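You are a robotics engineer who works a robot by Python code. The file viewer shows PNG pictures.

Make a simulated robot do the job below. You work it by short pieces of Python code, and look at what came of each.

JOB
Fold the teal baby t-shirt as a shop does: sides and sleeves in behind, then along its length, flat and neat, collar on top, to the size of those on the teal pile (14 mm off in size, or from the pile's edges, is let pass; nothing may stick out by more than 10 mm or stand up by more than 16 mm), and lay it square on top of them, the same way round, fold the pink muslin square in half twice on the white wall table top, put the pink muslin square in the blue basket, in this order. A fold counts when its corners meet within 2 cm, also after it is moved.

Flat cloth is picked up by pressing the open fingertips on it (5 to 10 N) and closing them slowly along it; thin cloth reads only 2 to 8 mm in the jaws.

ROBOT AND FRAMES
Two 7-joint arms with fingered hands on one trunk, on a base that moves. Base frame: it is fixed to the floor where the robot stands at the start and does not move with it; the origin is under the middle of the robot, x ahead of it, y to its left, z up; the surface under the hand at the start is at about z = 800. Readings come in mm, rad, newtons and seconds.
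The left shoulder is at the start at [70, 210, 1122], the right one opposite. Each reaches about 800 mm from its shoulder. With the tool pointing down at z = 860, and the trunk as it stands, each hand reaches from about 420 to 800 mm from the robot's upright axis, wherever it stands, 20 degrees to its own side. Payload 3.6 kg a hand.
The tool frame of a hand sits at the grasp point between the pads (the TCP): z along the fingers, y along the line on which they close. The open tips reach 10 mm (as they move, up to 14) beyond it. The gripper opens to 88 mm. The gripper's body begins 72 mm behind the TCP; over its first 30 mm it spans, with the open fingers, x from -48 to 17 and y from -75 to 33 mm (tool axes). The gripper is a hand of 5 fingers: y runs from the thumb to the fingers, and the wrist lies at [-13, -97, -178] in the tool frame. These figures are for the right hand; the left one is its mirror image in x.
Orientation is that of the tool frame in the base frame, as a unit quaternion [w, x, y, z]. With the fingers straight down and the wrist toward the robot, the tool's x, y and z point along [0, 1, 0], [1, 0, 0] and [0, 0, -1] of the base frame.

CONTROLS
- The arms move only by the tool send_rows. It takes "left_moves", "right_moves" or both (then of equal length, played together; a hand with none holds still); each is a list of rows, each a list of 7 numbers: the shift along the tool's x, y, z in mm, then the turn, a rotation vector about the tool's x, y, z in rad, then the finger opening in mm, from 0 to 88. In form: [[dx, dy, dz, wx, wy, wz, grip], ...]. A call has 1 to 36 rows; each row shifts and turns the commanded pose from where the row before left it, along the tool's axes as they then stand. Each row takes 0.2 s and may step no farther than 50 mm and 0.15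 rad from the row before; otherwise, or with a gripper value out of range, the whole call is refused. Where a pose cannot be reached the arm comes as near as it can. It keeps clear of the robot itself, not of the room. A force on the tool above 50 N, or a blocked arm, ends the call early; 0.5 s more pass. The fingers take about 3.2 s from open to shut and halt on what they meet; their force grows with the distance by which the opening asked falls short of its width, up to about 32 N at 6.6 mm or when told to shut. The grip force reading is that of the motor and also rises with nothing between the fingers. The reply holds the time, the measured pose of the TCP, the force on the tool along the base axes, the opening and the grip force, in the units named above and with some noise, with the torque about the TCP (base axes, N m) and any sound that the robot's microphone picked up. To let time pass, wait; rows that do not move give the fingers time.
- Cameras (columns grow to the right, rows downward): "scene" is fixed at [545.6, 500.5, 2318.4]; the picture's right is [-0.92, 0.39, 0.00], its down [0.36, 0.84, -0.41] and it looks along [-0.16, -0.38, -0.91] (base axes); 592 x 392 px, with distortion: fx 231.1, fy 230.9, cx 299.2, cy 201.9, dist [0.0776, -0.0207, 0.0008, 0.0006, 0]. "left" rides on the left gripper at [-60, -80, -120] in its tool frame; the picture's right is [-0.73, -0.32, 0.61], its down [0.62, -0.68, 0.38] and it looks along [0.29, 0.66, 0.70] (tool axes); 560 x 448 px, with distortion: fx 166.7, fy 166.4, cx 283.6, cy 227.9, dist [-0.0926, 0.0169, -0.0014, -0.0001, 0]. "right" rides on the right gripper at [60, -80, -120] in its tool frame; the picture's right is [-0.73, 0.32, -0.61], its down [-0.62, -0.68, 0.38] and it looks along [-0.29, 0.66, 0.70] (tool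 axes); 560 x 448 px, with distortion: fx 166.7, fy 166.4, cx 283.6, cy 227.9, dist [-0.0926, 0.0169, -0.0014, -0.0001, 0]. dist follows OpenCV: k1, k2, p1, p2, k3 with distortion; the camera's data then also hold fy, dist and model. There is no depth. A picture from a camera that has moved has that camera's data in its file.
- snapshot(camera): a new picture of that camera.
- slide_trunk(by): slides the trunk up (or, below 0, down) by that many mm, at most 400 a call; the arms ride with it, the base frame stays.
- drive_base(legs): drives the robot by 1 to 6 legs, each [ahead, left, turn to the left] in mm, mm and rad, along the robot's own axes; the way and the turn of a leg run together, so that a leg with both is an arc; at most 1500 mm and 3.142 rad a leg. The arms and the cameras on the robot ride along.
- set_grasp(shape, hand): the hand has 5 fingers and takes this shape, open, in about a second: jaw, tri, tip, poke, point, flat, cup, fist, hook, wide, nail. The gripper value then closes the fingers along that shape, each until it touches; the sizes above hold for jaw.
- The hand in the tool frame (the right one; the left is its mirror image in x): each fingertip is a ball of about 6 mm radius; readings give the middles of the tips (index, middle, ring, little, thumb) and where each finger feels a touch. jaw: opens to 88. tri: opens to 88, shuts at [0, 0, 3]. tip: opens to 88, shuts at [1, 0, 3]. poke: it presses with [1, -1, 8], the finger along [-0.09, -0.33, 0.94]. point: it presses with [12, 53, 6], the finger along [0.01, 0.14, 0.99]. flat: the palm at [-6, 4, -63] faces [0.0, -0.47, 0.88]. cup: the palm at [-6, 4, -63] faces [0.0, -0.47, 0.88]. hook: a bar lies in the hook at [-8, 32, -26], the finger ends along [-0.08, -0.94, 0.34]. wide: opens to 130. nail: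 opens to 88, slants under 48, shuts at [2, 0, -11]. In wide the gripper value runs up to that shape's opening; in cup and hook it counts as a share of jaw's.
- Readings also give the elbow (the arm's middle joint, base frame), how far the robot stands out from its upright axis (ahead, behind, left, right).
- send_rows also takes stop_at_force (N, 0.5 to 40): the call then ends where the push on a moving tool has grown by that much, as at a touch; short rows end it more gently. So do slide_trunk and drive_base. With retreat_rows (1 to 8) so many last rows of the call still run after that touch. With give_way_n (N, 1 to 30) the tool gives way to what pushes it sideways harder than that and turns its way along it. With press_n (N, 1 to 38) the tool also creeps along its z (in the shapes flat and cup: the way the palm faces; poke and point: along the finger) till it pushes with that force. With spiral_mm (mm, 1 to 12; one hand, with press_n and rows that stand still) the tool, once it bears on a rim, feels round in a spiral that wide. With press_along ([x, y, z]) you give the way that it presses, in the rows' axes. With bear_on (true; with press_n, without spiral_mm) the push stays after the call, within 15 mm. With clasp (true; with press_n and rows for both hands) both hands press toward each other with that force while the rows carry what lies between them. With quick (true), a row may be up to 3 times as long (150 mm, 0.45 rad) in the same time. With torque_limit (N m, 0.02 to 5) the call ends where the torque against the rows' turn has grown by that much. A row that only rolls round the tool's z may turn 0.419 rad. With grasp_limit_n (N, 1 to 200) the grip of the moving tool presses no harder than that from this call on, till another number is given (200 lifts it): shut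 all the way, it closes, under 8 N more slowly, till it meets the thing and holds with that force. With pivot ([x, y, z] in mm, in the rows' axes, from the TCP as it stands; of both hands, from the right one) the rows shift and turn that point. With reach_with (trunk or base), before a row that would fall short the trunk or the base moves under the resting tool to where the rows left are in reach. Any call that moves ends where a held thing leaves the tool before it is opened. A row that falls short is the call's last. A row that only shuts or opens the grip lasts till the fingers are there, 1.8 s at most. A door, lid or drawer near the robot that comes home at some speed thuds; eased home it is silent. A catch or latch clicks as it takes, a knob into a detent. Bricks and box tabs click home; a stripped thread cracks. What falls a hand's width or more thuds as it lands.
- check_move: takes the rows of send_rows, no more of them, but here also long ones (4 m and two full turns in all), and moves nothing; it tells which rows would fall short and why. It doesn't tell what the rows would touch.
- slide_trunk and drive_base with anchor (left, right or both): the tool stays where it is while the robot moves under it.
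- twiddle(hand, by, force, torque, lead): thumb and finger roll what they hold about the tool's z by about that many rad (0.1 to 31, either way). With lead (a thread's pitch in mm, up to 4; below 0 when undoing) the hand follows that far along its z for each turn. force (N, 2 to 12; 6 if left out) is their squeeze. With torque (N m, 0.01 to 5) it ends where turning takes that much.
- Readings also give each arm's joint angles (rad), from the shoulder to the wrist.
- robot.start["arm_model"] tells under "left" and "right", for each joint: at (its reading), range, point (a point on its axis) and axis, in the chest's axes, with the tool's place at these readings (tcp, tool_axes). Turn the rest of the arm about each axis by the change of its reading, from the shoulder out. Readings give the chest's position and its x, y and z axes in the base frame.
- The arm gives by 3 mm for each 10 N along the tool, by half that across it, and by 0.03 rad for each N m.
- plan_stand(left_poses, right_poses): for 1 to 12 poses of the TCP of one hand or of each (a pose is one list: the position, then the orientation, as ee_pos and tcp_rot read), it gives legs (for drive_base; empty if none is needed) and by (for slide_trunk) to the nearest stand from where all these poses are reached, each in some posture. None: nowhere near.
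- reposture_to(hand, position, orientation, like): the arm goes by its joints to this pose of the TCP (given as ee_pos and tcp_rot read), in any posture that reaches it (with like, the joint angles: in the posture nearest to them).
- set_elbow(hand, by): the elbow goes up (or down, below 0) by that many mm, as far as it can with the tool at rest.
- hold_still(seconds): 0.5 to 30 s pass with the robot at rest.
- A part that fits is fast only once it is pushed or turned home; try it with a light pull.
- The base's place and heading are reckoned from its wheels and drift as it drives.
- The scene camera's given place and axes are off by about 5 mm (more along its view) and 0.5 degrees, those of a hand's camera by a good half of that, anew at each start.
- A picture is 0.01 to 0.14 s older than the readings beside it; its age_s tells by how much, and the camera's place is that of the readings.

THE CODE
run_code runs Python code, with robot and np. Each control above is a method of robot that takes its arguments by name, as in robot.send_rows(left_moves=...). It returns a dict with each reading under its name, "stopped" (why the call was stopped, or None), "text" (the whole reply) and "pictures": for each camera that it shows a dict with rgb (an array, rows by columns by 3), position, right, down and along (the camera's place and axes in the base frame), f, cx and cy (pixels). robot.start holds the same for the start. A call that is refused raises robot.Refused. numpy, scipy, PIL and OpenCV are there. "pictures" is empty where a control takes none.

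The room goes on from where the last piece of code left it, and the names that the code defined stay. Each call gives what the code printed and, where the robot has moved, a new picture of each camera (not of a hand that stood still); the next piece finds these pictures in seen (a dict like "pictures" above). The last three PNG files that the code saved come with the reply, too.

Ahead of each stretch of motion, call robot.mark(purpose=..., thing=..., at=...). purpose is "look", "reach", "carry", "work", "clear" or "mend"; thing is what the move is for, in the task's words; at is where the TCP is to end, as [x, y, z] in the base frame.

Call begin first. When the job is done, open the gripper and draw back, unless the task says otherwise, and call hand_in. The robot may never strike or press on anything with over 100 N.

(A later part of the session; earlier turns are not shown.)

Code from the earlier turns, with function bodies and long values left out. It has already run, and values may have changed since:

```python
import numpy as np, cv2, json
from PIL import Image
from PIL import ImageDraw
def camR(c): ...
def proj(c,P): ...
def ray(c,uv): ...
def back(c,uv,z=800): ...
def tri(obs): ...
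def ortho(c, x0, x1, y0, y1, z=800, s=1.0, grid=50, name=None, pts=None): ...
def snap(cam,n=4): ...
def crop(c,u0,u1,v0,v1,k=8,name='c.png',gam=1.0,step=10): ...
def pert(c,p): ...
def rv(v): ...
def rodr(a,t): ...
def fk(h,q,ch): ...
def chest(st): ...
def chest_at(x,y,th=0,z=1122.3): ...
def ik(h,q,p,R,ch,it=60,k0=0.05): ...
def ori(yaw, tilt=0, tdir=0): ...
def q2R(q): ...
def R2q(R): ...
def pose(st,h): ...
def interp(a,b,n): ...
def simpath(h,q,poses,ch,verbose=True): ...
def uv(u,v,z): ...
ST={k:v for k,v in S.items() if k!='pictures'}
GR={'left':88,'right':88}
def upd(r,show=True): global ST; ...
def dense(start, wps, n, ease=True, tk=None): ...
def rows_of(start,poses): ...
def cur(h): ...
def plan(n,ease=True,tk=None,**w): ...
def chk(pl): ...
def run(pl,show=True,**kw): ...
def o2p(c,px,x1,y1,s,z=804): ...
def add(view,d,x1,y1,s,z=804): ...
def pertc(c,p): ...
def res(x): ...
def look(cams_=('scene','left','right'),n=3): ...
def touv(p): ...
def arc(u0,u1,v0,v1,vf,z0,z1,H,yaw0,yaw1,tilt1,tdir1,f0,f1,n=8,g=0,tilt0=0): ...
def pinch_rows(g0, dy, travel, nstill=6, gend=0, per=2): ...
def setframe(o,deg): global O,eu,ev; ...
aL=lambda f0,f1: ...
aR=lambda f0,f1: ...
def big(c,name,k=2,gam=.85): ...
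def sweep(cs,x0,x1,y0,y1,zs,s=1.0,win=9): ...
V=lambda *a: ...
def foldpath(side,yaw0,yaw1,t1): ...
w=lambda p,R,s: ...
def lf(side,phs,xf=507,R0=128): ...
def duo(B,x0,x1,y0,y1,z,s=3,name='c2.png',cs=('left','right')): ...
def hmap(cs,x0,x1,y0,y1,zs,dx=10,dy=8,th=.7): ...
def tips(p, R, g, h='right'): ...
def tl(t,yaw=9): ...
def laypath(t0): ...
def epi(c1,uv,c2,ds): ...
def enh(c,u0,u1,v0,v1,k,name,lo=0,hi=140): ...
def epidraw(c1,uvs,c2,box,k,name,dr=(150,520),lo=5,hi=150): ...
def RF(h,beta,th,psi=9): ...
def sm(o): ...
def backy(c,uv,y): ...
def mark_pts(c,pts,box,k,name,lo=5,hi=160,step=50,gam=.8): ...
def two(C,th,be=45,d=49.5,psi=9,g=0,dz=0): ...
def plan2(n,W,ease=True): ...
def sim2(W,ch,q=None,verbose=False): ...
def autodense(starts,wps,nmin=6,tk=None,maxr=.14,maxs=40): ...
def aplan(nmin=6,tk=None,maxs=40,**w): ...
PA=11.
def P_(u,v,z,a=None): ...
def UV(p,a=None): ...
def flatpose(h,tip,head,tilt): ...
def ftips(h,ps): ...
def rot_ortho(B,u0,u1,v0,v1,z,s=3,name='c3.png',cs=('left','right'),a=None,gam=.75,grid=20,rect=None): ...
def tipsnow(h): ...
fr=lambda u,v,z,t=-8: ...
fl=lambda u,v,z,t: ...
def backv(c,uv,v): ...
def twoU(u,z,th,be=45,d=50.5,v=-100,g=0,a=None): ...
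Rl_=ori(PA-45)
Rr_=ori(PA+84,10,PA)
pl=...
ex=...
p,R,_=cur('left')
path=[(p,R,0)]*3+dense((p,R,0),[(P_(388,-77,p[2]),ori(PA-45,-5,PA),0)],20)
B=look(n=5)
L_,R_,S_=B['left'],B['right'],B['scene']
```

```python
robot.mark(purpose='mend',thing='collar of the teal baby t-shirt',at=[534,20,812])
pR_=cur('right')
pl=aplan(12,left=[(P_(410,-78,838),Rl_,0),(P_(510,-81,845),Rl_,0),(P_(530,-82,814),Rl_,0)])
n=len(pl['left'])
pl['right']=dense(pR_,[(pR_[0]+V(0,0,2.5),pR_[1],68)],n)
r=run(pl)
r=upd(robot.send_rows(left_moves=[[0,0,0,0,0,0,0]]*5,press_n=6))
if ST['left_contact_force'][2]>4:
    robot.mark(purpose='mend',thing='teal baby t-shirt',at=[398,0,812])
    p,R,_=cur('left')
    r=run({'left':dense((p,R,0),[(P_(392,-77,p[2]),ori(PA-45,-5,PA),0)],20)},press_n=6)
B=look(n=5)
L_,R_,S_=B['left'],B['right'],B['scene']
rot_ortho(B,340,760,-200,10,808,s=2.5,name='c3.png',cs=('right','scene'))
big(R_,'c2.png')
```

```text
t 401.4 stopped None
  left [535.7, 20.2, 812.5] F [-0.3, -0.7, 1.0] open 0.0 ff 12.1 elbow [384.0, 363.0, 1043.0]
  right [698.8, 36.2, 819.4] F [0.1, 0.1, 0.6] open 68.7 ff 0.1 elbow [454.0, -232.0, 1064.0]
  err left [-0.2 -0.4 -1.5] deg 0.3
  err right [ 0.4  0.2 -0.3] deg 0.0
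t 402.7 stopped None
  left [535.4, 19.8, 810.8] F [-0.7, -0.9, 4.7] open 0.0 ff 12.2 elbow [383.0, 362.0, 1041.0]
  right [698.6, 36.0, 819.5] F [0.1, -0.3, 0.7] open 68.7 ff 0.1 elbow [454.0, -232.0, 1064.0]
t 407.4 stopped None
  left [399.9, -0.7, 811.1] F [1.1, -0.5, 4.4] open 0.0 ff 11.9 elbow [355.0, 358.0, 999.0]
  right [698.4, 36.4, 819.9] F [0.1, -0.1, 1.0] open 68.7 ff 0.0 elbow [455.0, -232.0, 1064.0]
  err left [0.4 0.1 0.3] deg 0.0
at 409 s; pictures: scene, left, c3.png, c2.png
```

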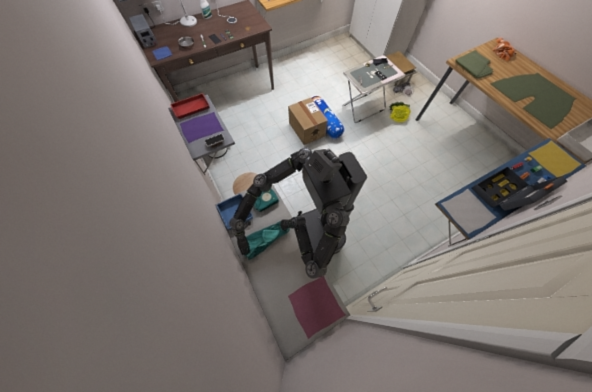

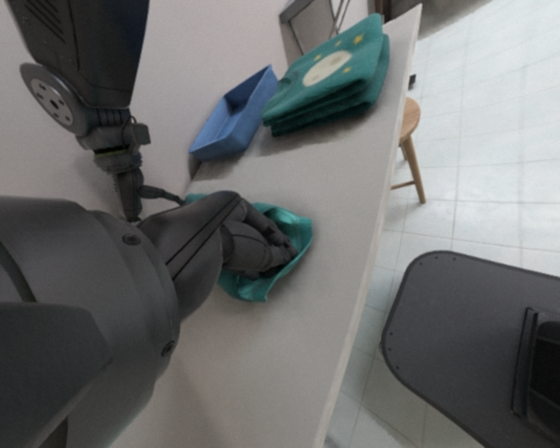

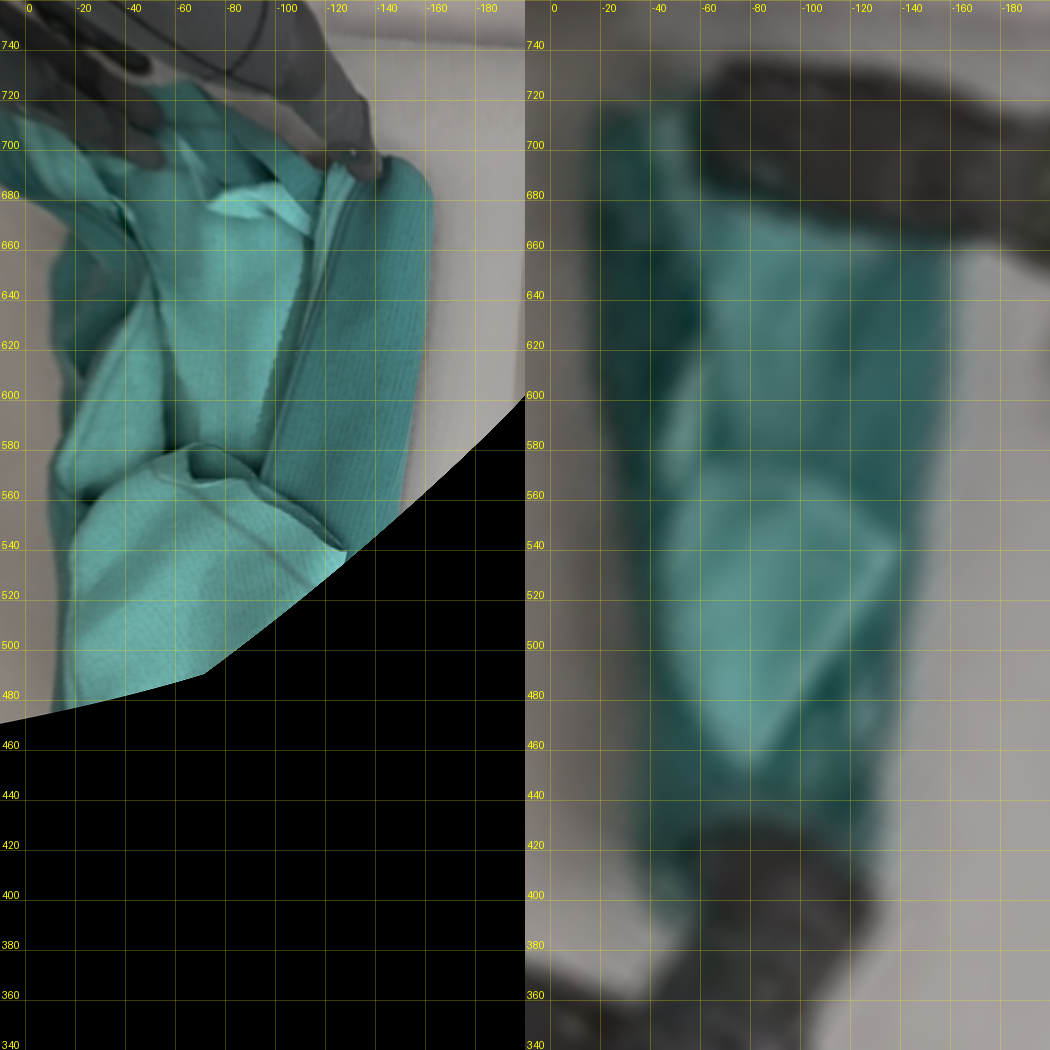

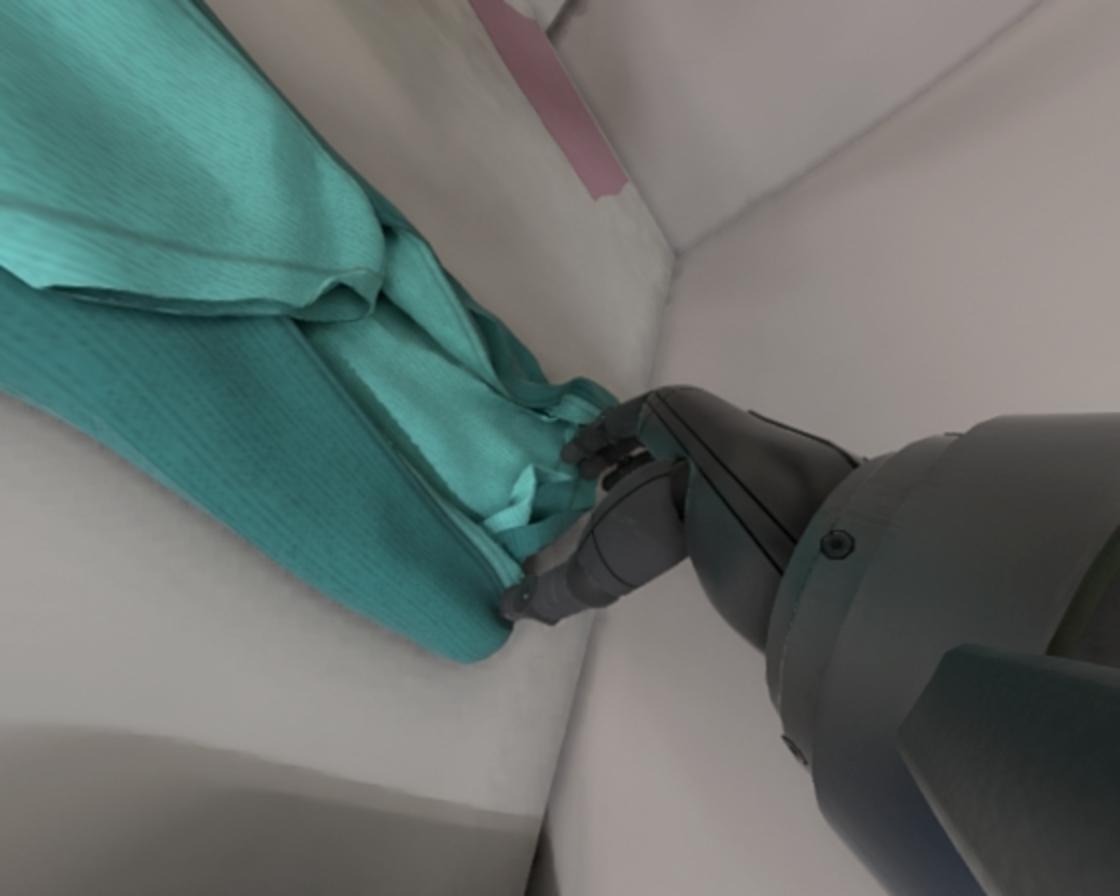

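```python
print(ST.keys())
print(cur('left'),cur('right'))
```

```text
dict_keys(['stopped', 'text', 't', 'left_ee_pos', 'left_tcp_rot', 'left_contact_force', 'left_ft_torque', 'left_opening', 'left_finger_force', 'left_shape', 'left_fingertips', 'left_joint angles', 'left_elbow', 'right_ee_pos', 'right_tcp_rot', 'right_contact_force', 'right_ft_torque', 'right_opening', 'right_finger_force', 'right_shape', 'right_fingertips', 'right_joint angles', 'right_elbow', 'trunk travel left (down, up)', 'robot x, y, heading', 'stands out', 'chest position', 'chest axes', 'arm_model', "left joints allow a turn about the tool's z of", "right joints allow a turn about the tool's z of", 'left_mean force', 'right_mean force', 'left_still pressing with', 'right_still pressing with', 'stopped in row 5 (left hand)', 'right hand out of reach, approached as far as the arm can'])
(array([399.9,  -0.7, 811.1]), array([[ 0.6,  0.8, -0.1],
       [ 0.8, -0.6, -0. ],
       [-0.1, -0.1, -1. ]]), 0.0) (array([698.4,  36.4, 819.9]), array([[-1. , -0.1,  0.2],
       [-0.1,  1. ,  0. ],
       [-0.2,  0. , -1. ]]), 68.0)
at 409 s; pictures: none, as the robot has not moved
```

```python
B=look()
print(B.keys())
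big(B['left'],'a.png'); big(B['right'],'b.png'); big(B['scene'],'c.png')
```

```text
dict_keys(['scene', 'left', 'right'])
at 412 s; pictures: a.png, b.png, c.png
```

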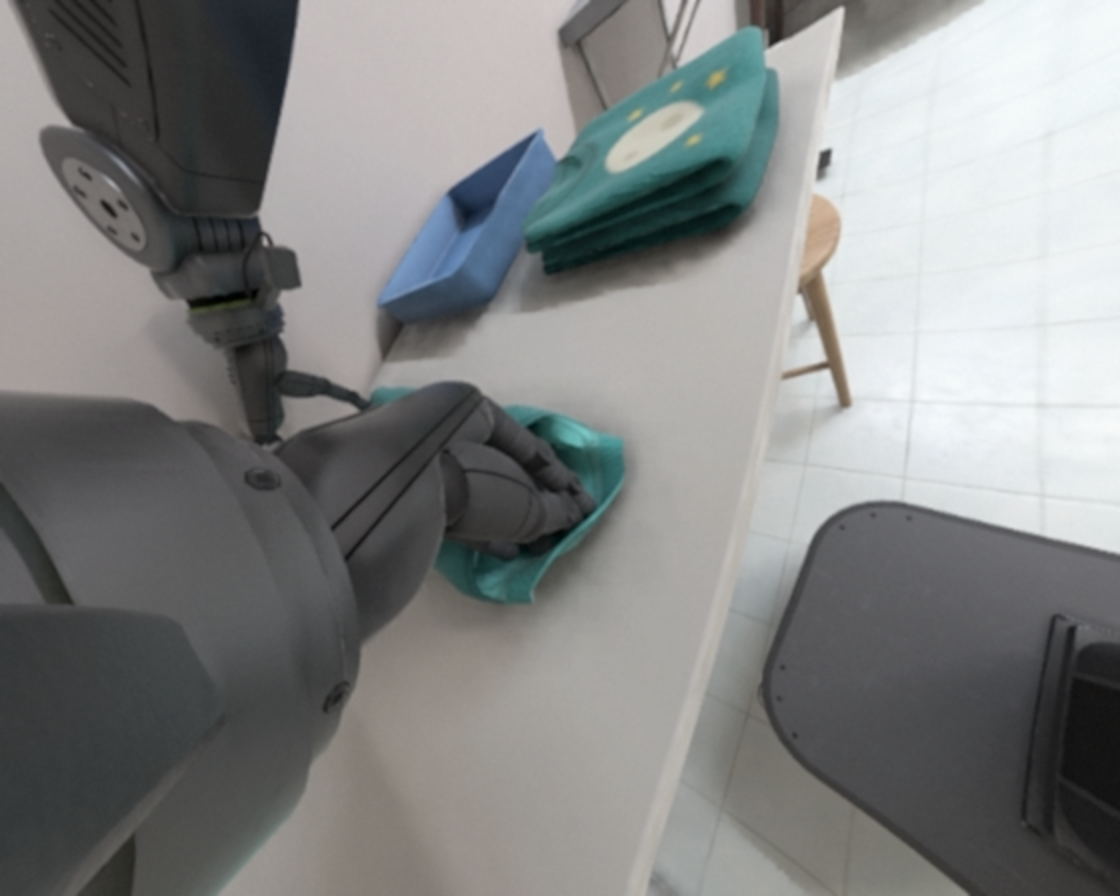

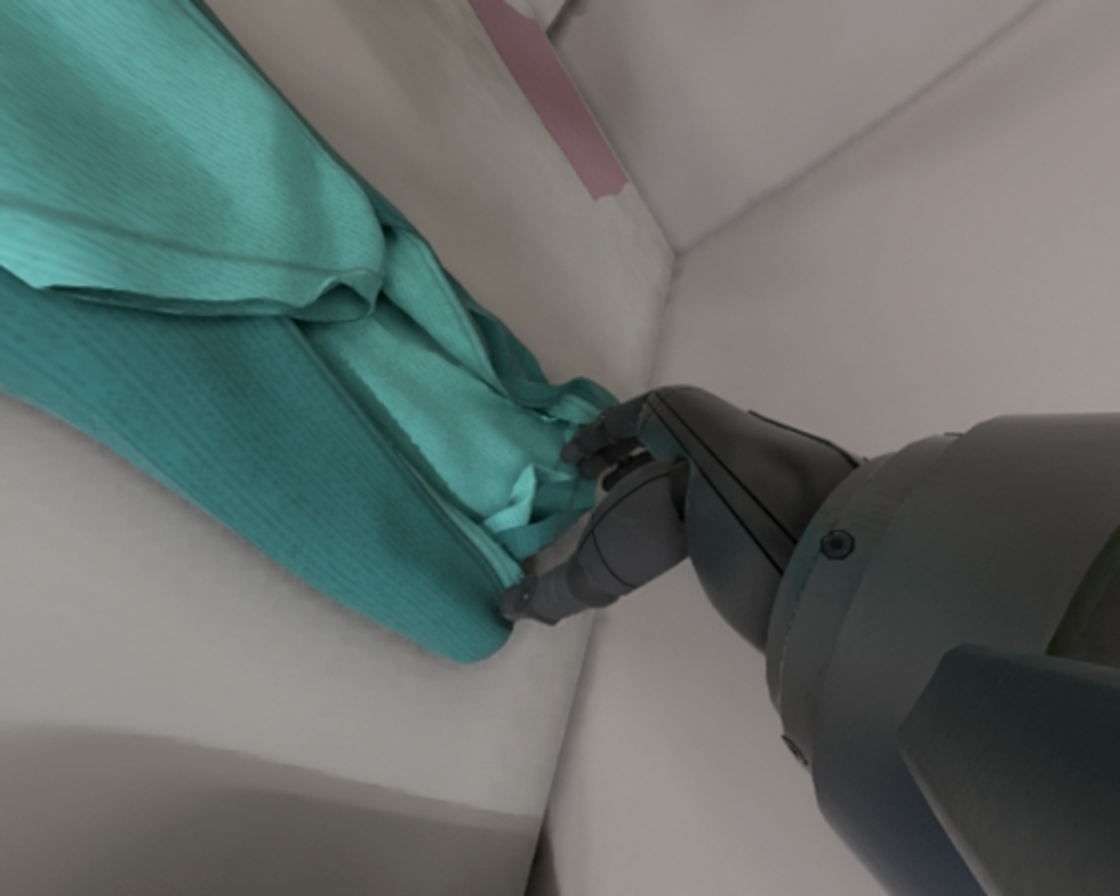

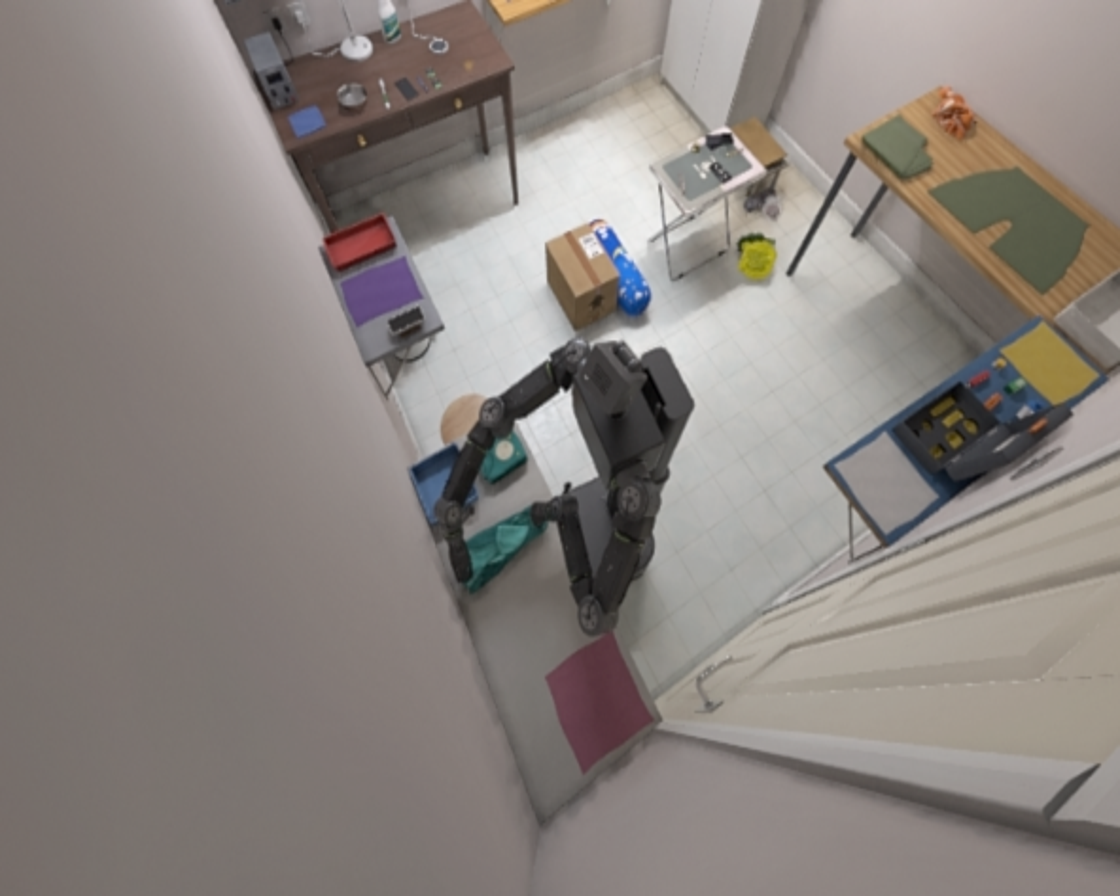

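```python
pL,RL,gL=cur('left'); pR,RR,gR=cur('right')
print(UV(pL),UV(pR))
pl=aplan(8,left=[(pL+V(3,0,25),RL,0),(P_(440,-30,900),ori(PA-45,0,PA),28)],right=[(pR+V(0,0,25),RR,68),(P_(660,-110,895),ori(PA+65,10,PA),40)])
chk(pl)
robot.mark(purpose='mend',thing='teal baby t-shirt',at=[float(x) for x in P_(660,-110,895)])
r=run(pl)
B=look()
big(B['left'],'a.png'); big(B['right'],'b.png')
rot_ortho(B,330,760,-220,40,806,s=2.2,name='c3.png')
```

```text
[392.4 -77.  811.1] [692.5 -97.5 819.9]
left_moves max step 24.8 rot 0.023
right_moves max step 18.5 rot 0.085
left hand would fall short: row 6, 8 (row 6: joint 4 at its end (1 is at the shoulder); short by 21.0 mm and 0.017 rad; the last pose is in reach with the trunk moved by 50.0 mm; with reach_with the robot looks for a place from which the rows are in reach)
left fingertips at the last pose, as now bent (base frame): [[437.0, 49.0, 895.0], [445.0, 62.0, 895.0], [450.0, 75.0, 898.0], [457.0, 84.0, 908.0], [441.0, 55.0, 897.0]]
right fingertips at the last pose, as now bent (base frame): [[675.0, 58.0, 893.0], [688.0, 54.0, 896.0], [701.0, 51.0, 901.0], [711.0, 47.0, 915.0], [661.0, -22.0, 889.0]]
t 416.7 stopped None
  left [422.3, 22.9, 880.6] F [0.3, 0.0, 0.2] open 22.8 ff 0.0 elbow [385.0, 378.0, 1070.0]
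  right [677.0, 22.5, 893.3] F [0.0, 0.5, -0.5] open 44.5 ff 0.0 elbow [459.0, -306.0, 1114.0]
  err left [-15.3 -31.6 -19.4] deg 1.9
  err right [ 8.1  4.5 -1.7] deg 3.4
at 417 s; pictures: scene, right, left, a.png, b.png, c3.png
```

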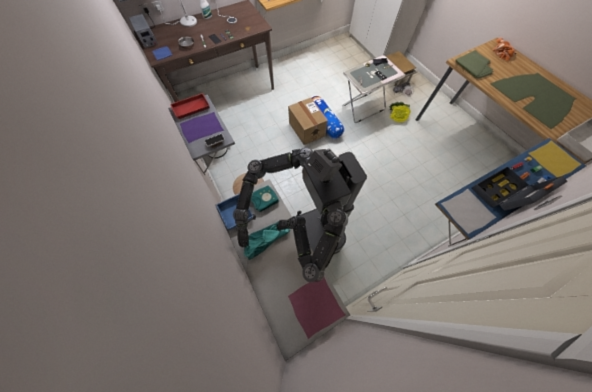

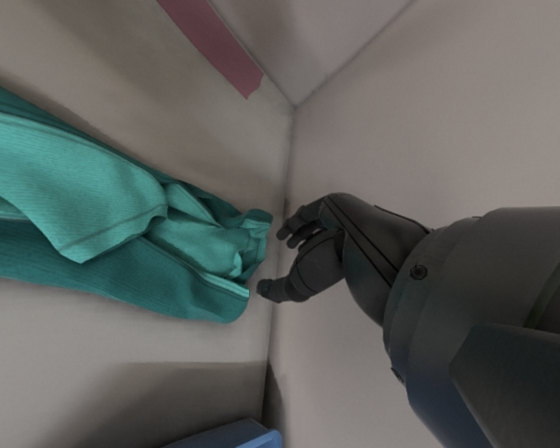

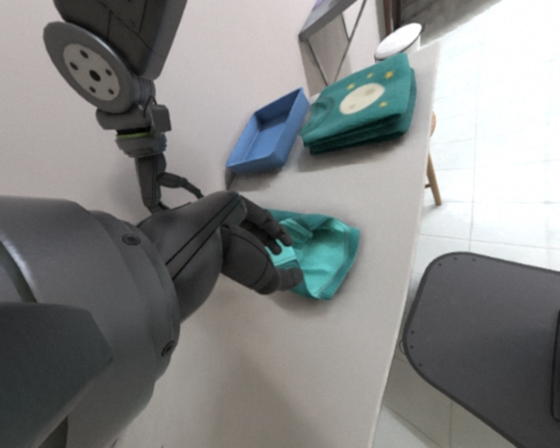

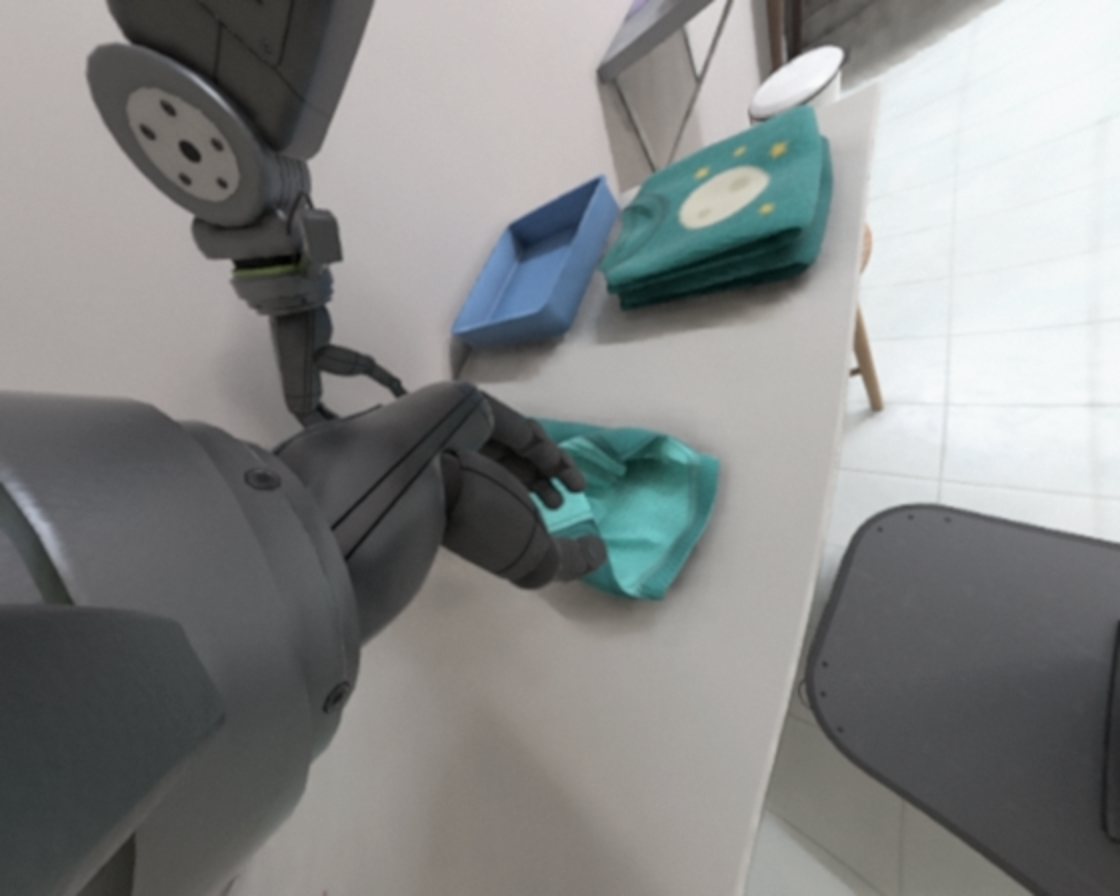

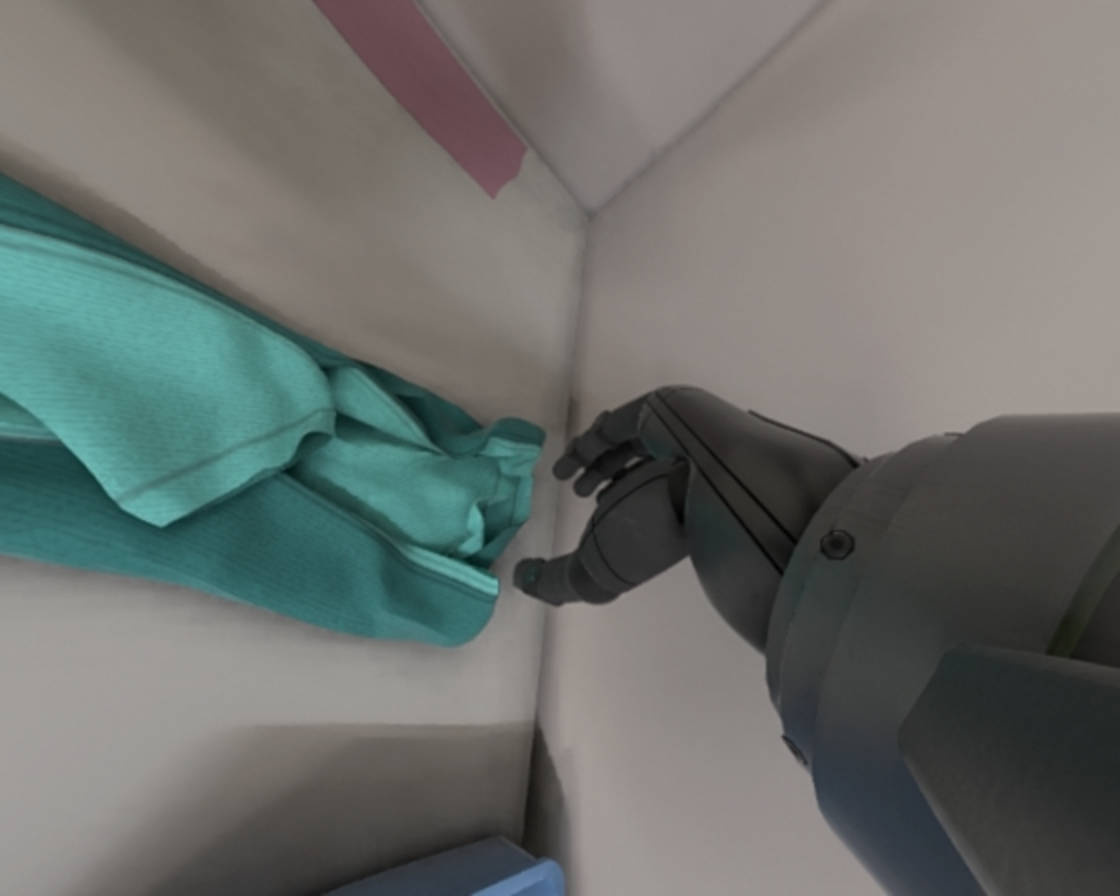

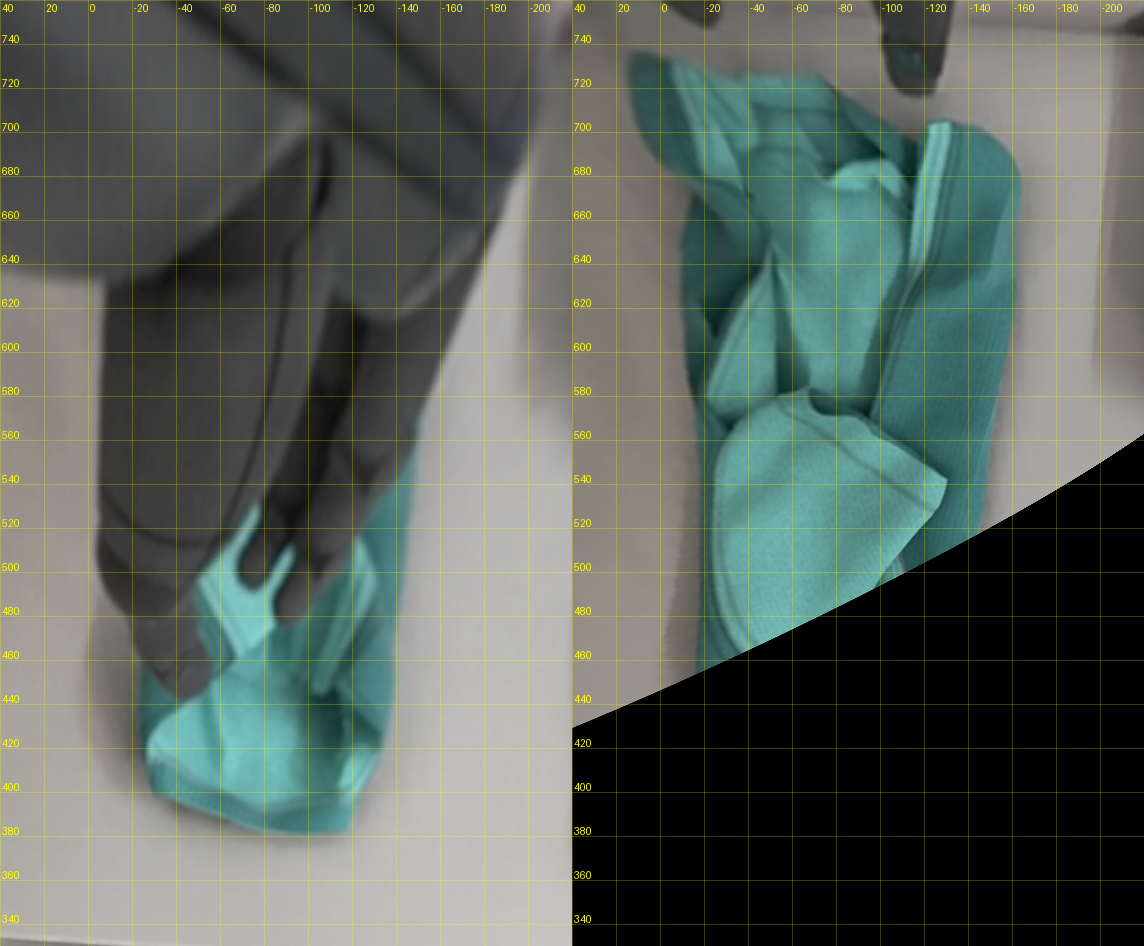

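```python
B=look(n=6)
def zoom(c,box,k,name,gam=.8,lo=None,hi=None):
    im=c['rgb'][box[1]:box[3],box[0]:box[2]].astype(float)
    lo=np.percentile(im,0.5) if lo is None else lo; hi=np.percentile(im,99.8) if hi is None else hi
    im=np.clip((im-lo)/(hi-lo),0,1)**gam
    Image.fromarray((im*255).astype(np.uint8)).resize((im.shape[1]*k,im.shape[0]*k),Image.LANCZOS).save(name)
zoom(B['right'],(100,150,300,340),6,'a.png')
zoom(B['left'],(250,190,380,320),8,'b.png')
zoom(B['scene'],(225,200,305,275),12,'c.png')
```

```text
at 417 s; pictures: a.png, b.png, c.png
```

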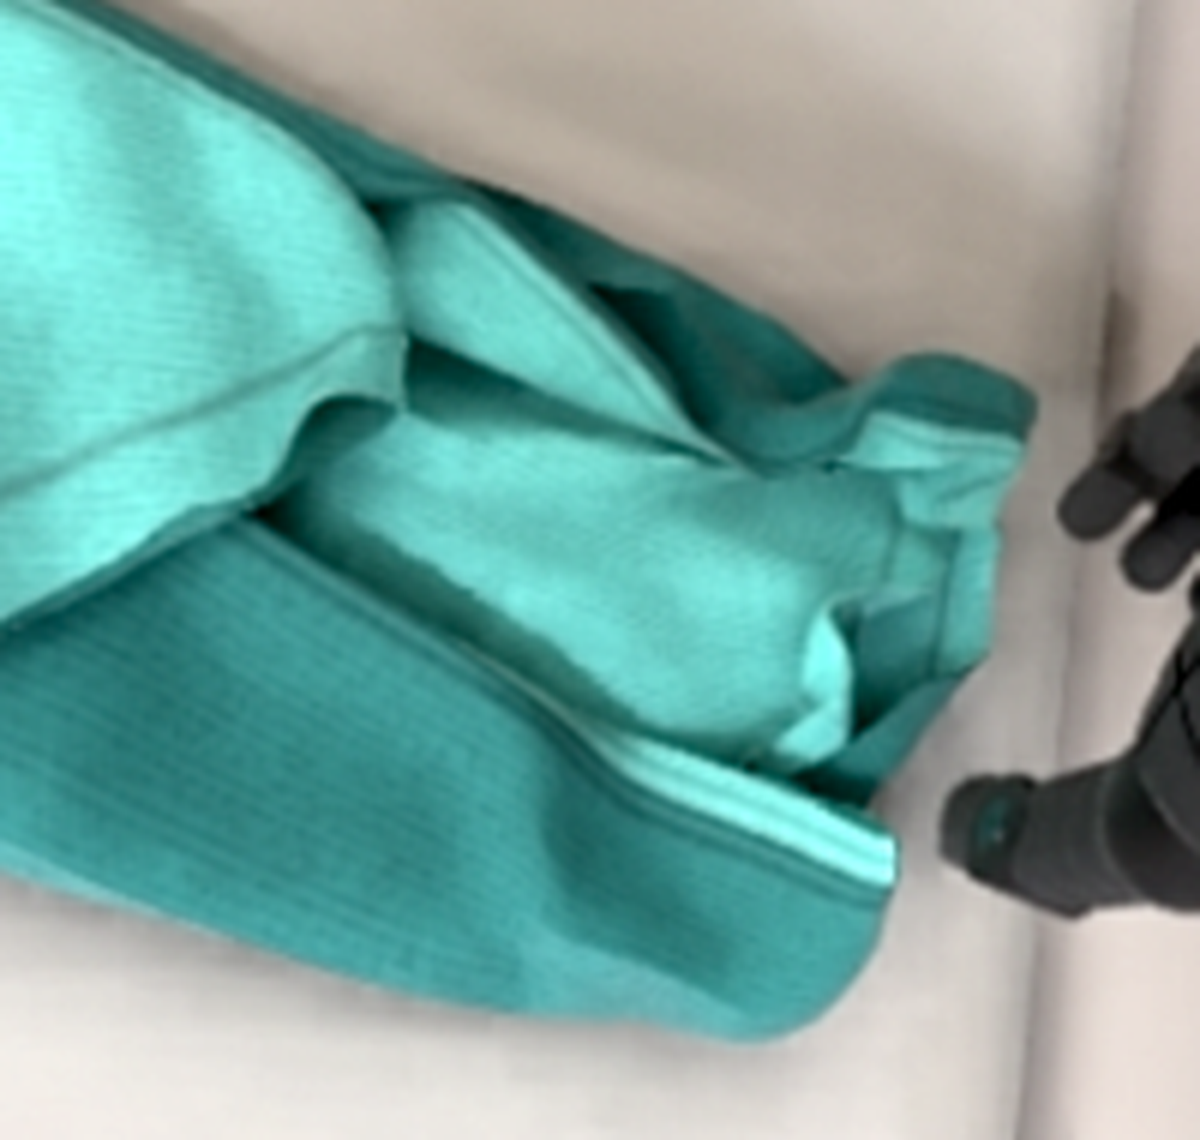

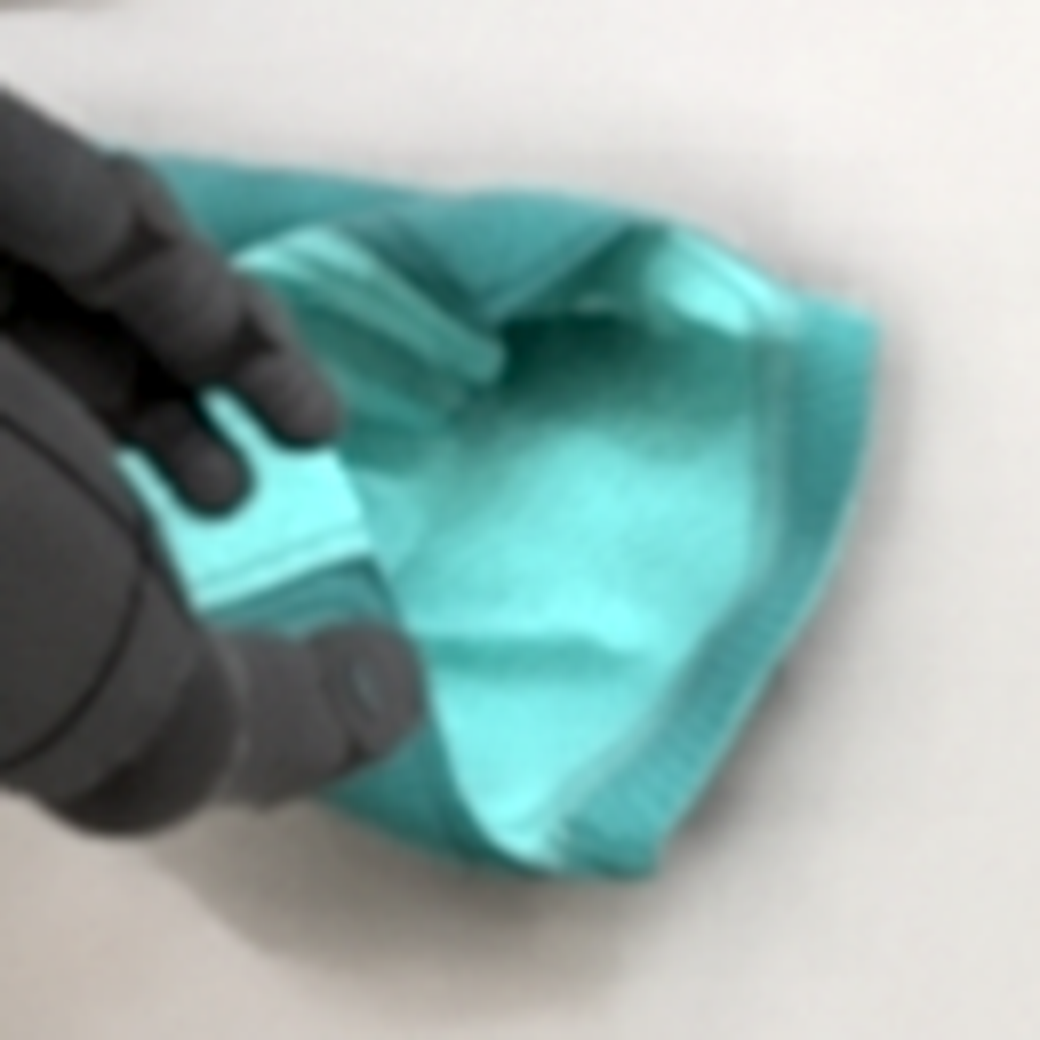

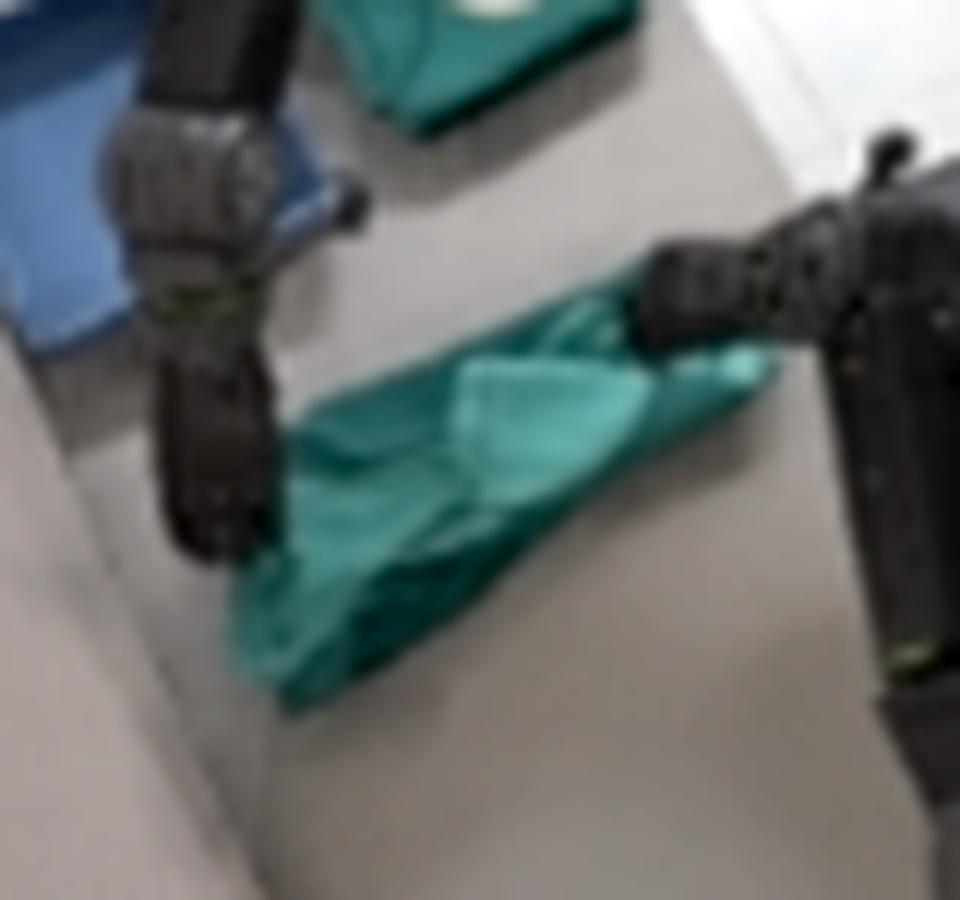

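```python
pl=aplan(8,left=[(P_(560,-30,900),ori(PA-45,5,PA),28),(P_(680,-10,890),ori(PA-45,10,PA),36)],right=[(P_(672,-125,893),ori(PA+55,10,PA),40),(P_(675,-140,890),ori(PA+45,10,PA),36)])
chk(pl)
```

```text
left_moves max step 38.1 rot 0.031
right_moves max step 4.8 rot 0.060
every row is in reach
left fingertips at the last pose, as now bent (base frame): [[683.0, 106.0, 887.0], [691.0, 118.0, 890.0], [697.0, 129.0, 895.0], [704.0, 137.0, 906.0], [656.0, 130.0, 885.0]]
right fingertips at the last pose, as now bent (base frame): [[702.0, 18.0, 889.0], [714.0, 9.0, 891.0], [725.0, 2.0, 896.0], [734.0, -4.0, 908.0], [674.0, -32.0, 883.0]]
at 417 s; pictures: scene
```

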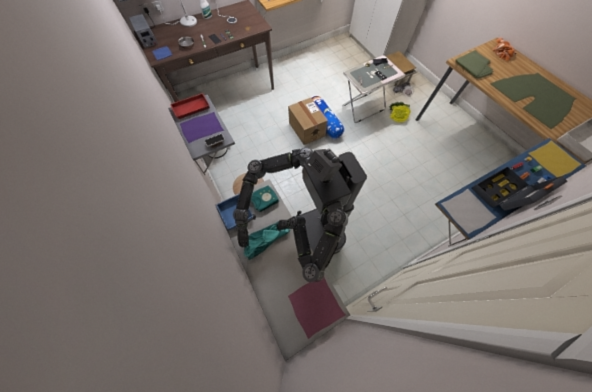

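```python
B0=B
robot.mark(purpose='mend',thing='hem of the teal baby t-shirt',at=[float(x) for x in P_(680,-10,890)])
r=run(pl)
B=look(n=5)
big(B['left'],'a.png'); big(B['right'],'b.png')
rot_ortho(B,540,770,-200,50,812,s=2.4,name='c3.png')
```

```text
t 419.7 stopped None
  left [669.9, 119.3, 889.2] F [-0.4, -0.7, 0.9] open 34.7 ff 0.1 elbow [383.0, 399.0, 1121.0]
  right [689.8, -8.3, 889.9] F [-0.3, 0.8, -0.2] open 37.4 ff 0.0 elbow [450.0, -337.0, 1119.0]
  err left [ 0.5 -0.6 -0.8] deg 0.4
  err right [ 0.5  0.3 -0.1] deg 0.2
at 420 s; pictures: scene, right, left, a.png, b.png, c3.png
```

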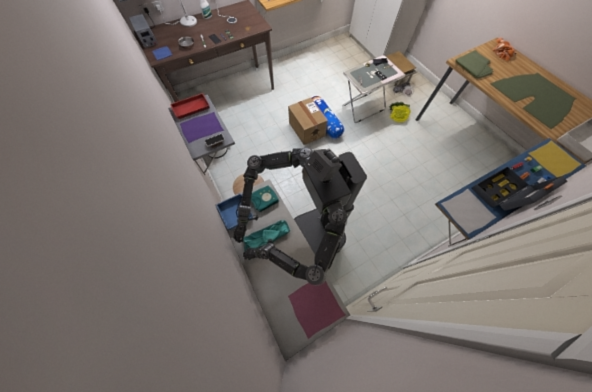

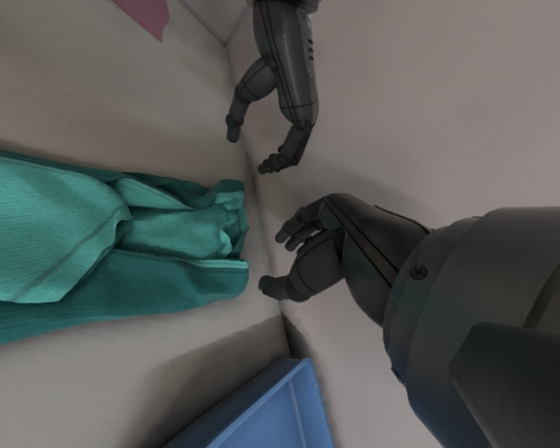

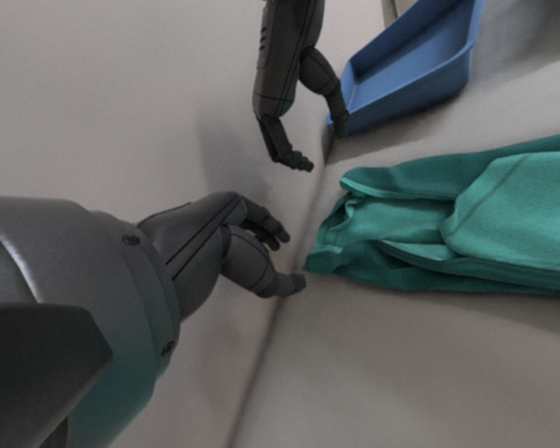

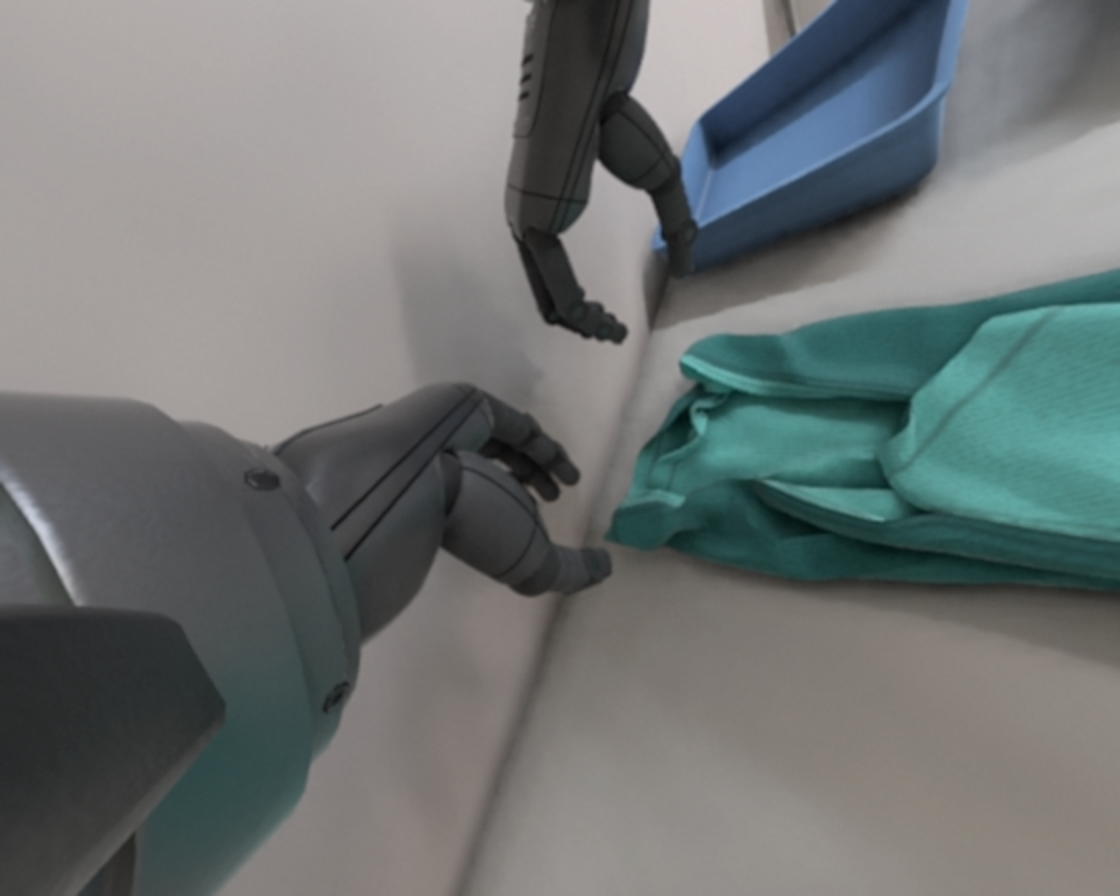

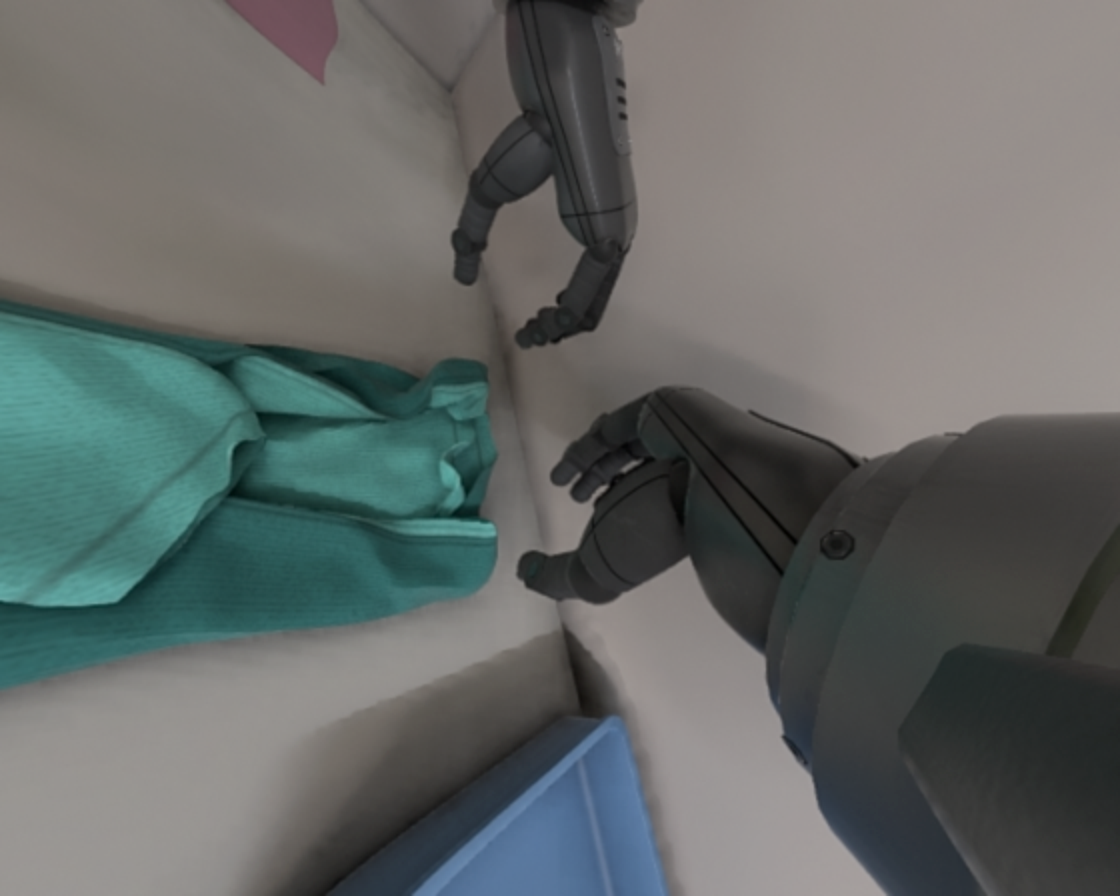

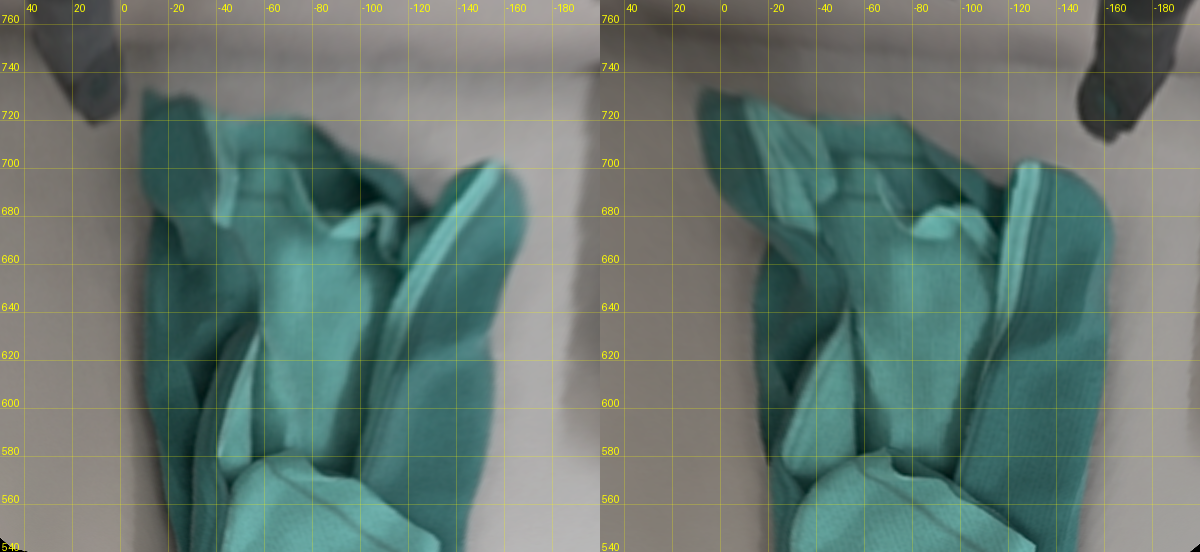

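```python
def zoomg(c,box,k,name,gam=.8,step=10,pts=None):
    im=c['rgb'][box[1]:box[3],box[0]:box[2]].astype(float)
    lo=np.percentile(im,0.5); hi=np.percentile(im,99.8)
    im=np.clip((im-lo)/(hi-lo),0,1)**gam
    J=Image.fromarray((im*255).astype(np.uint8)).resize((im.shape[1]*k,im.shape[0]*k),Image.BICUBIC); d=ImageDraw.Draw(J,'RGBA')
    for x in range(int(np.ceil(box[0]/step))*step,box[2],step): X=(x-box[0]+.5)*k; d.line([(X,0),(X,12)],fill=(255,255,0,255)); d.line([(X,0),(X,J.size[1])],fill=(255,255,0,35)); d.text((X+2,12),str(x),fill=(255,0,0,255))
    for y in range(int(np.ceil(box[1]/step))*step,box[3],step): Y=(y-box[1]+.5)*k; d.line([(0,Y),(J.size[0],Y)],fill=(255,255,0,35)); d.text((2,Y),str(y),fill=(255,0,0,255))
    if pts is not None:
        for i,p in enumerate(proj(c,np.array(pts,float))):
            X,Y=(p[0]-box[0]+.5)*k,(p[1]-box[1]+.5)*k; d.ellipse([X-4,Y-4,X+4,Y+4],outline=(255,0,0,255)); d.text((X+5,Y-5),str(i),fill=(255,255,0,255))
    J.save(name)
zoomg(B['left'],(295,155,425,300),8,'a.png')
zoomg(B['right'],(130,165,260,310),8,'b.png')
```

```text
at 420 s; pictures: a.png, b.png
```

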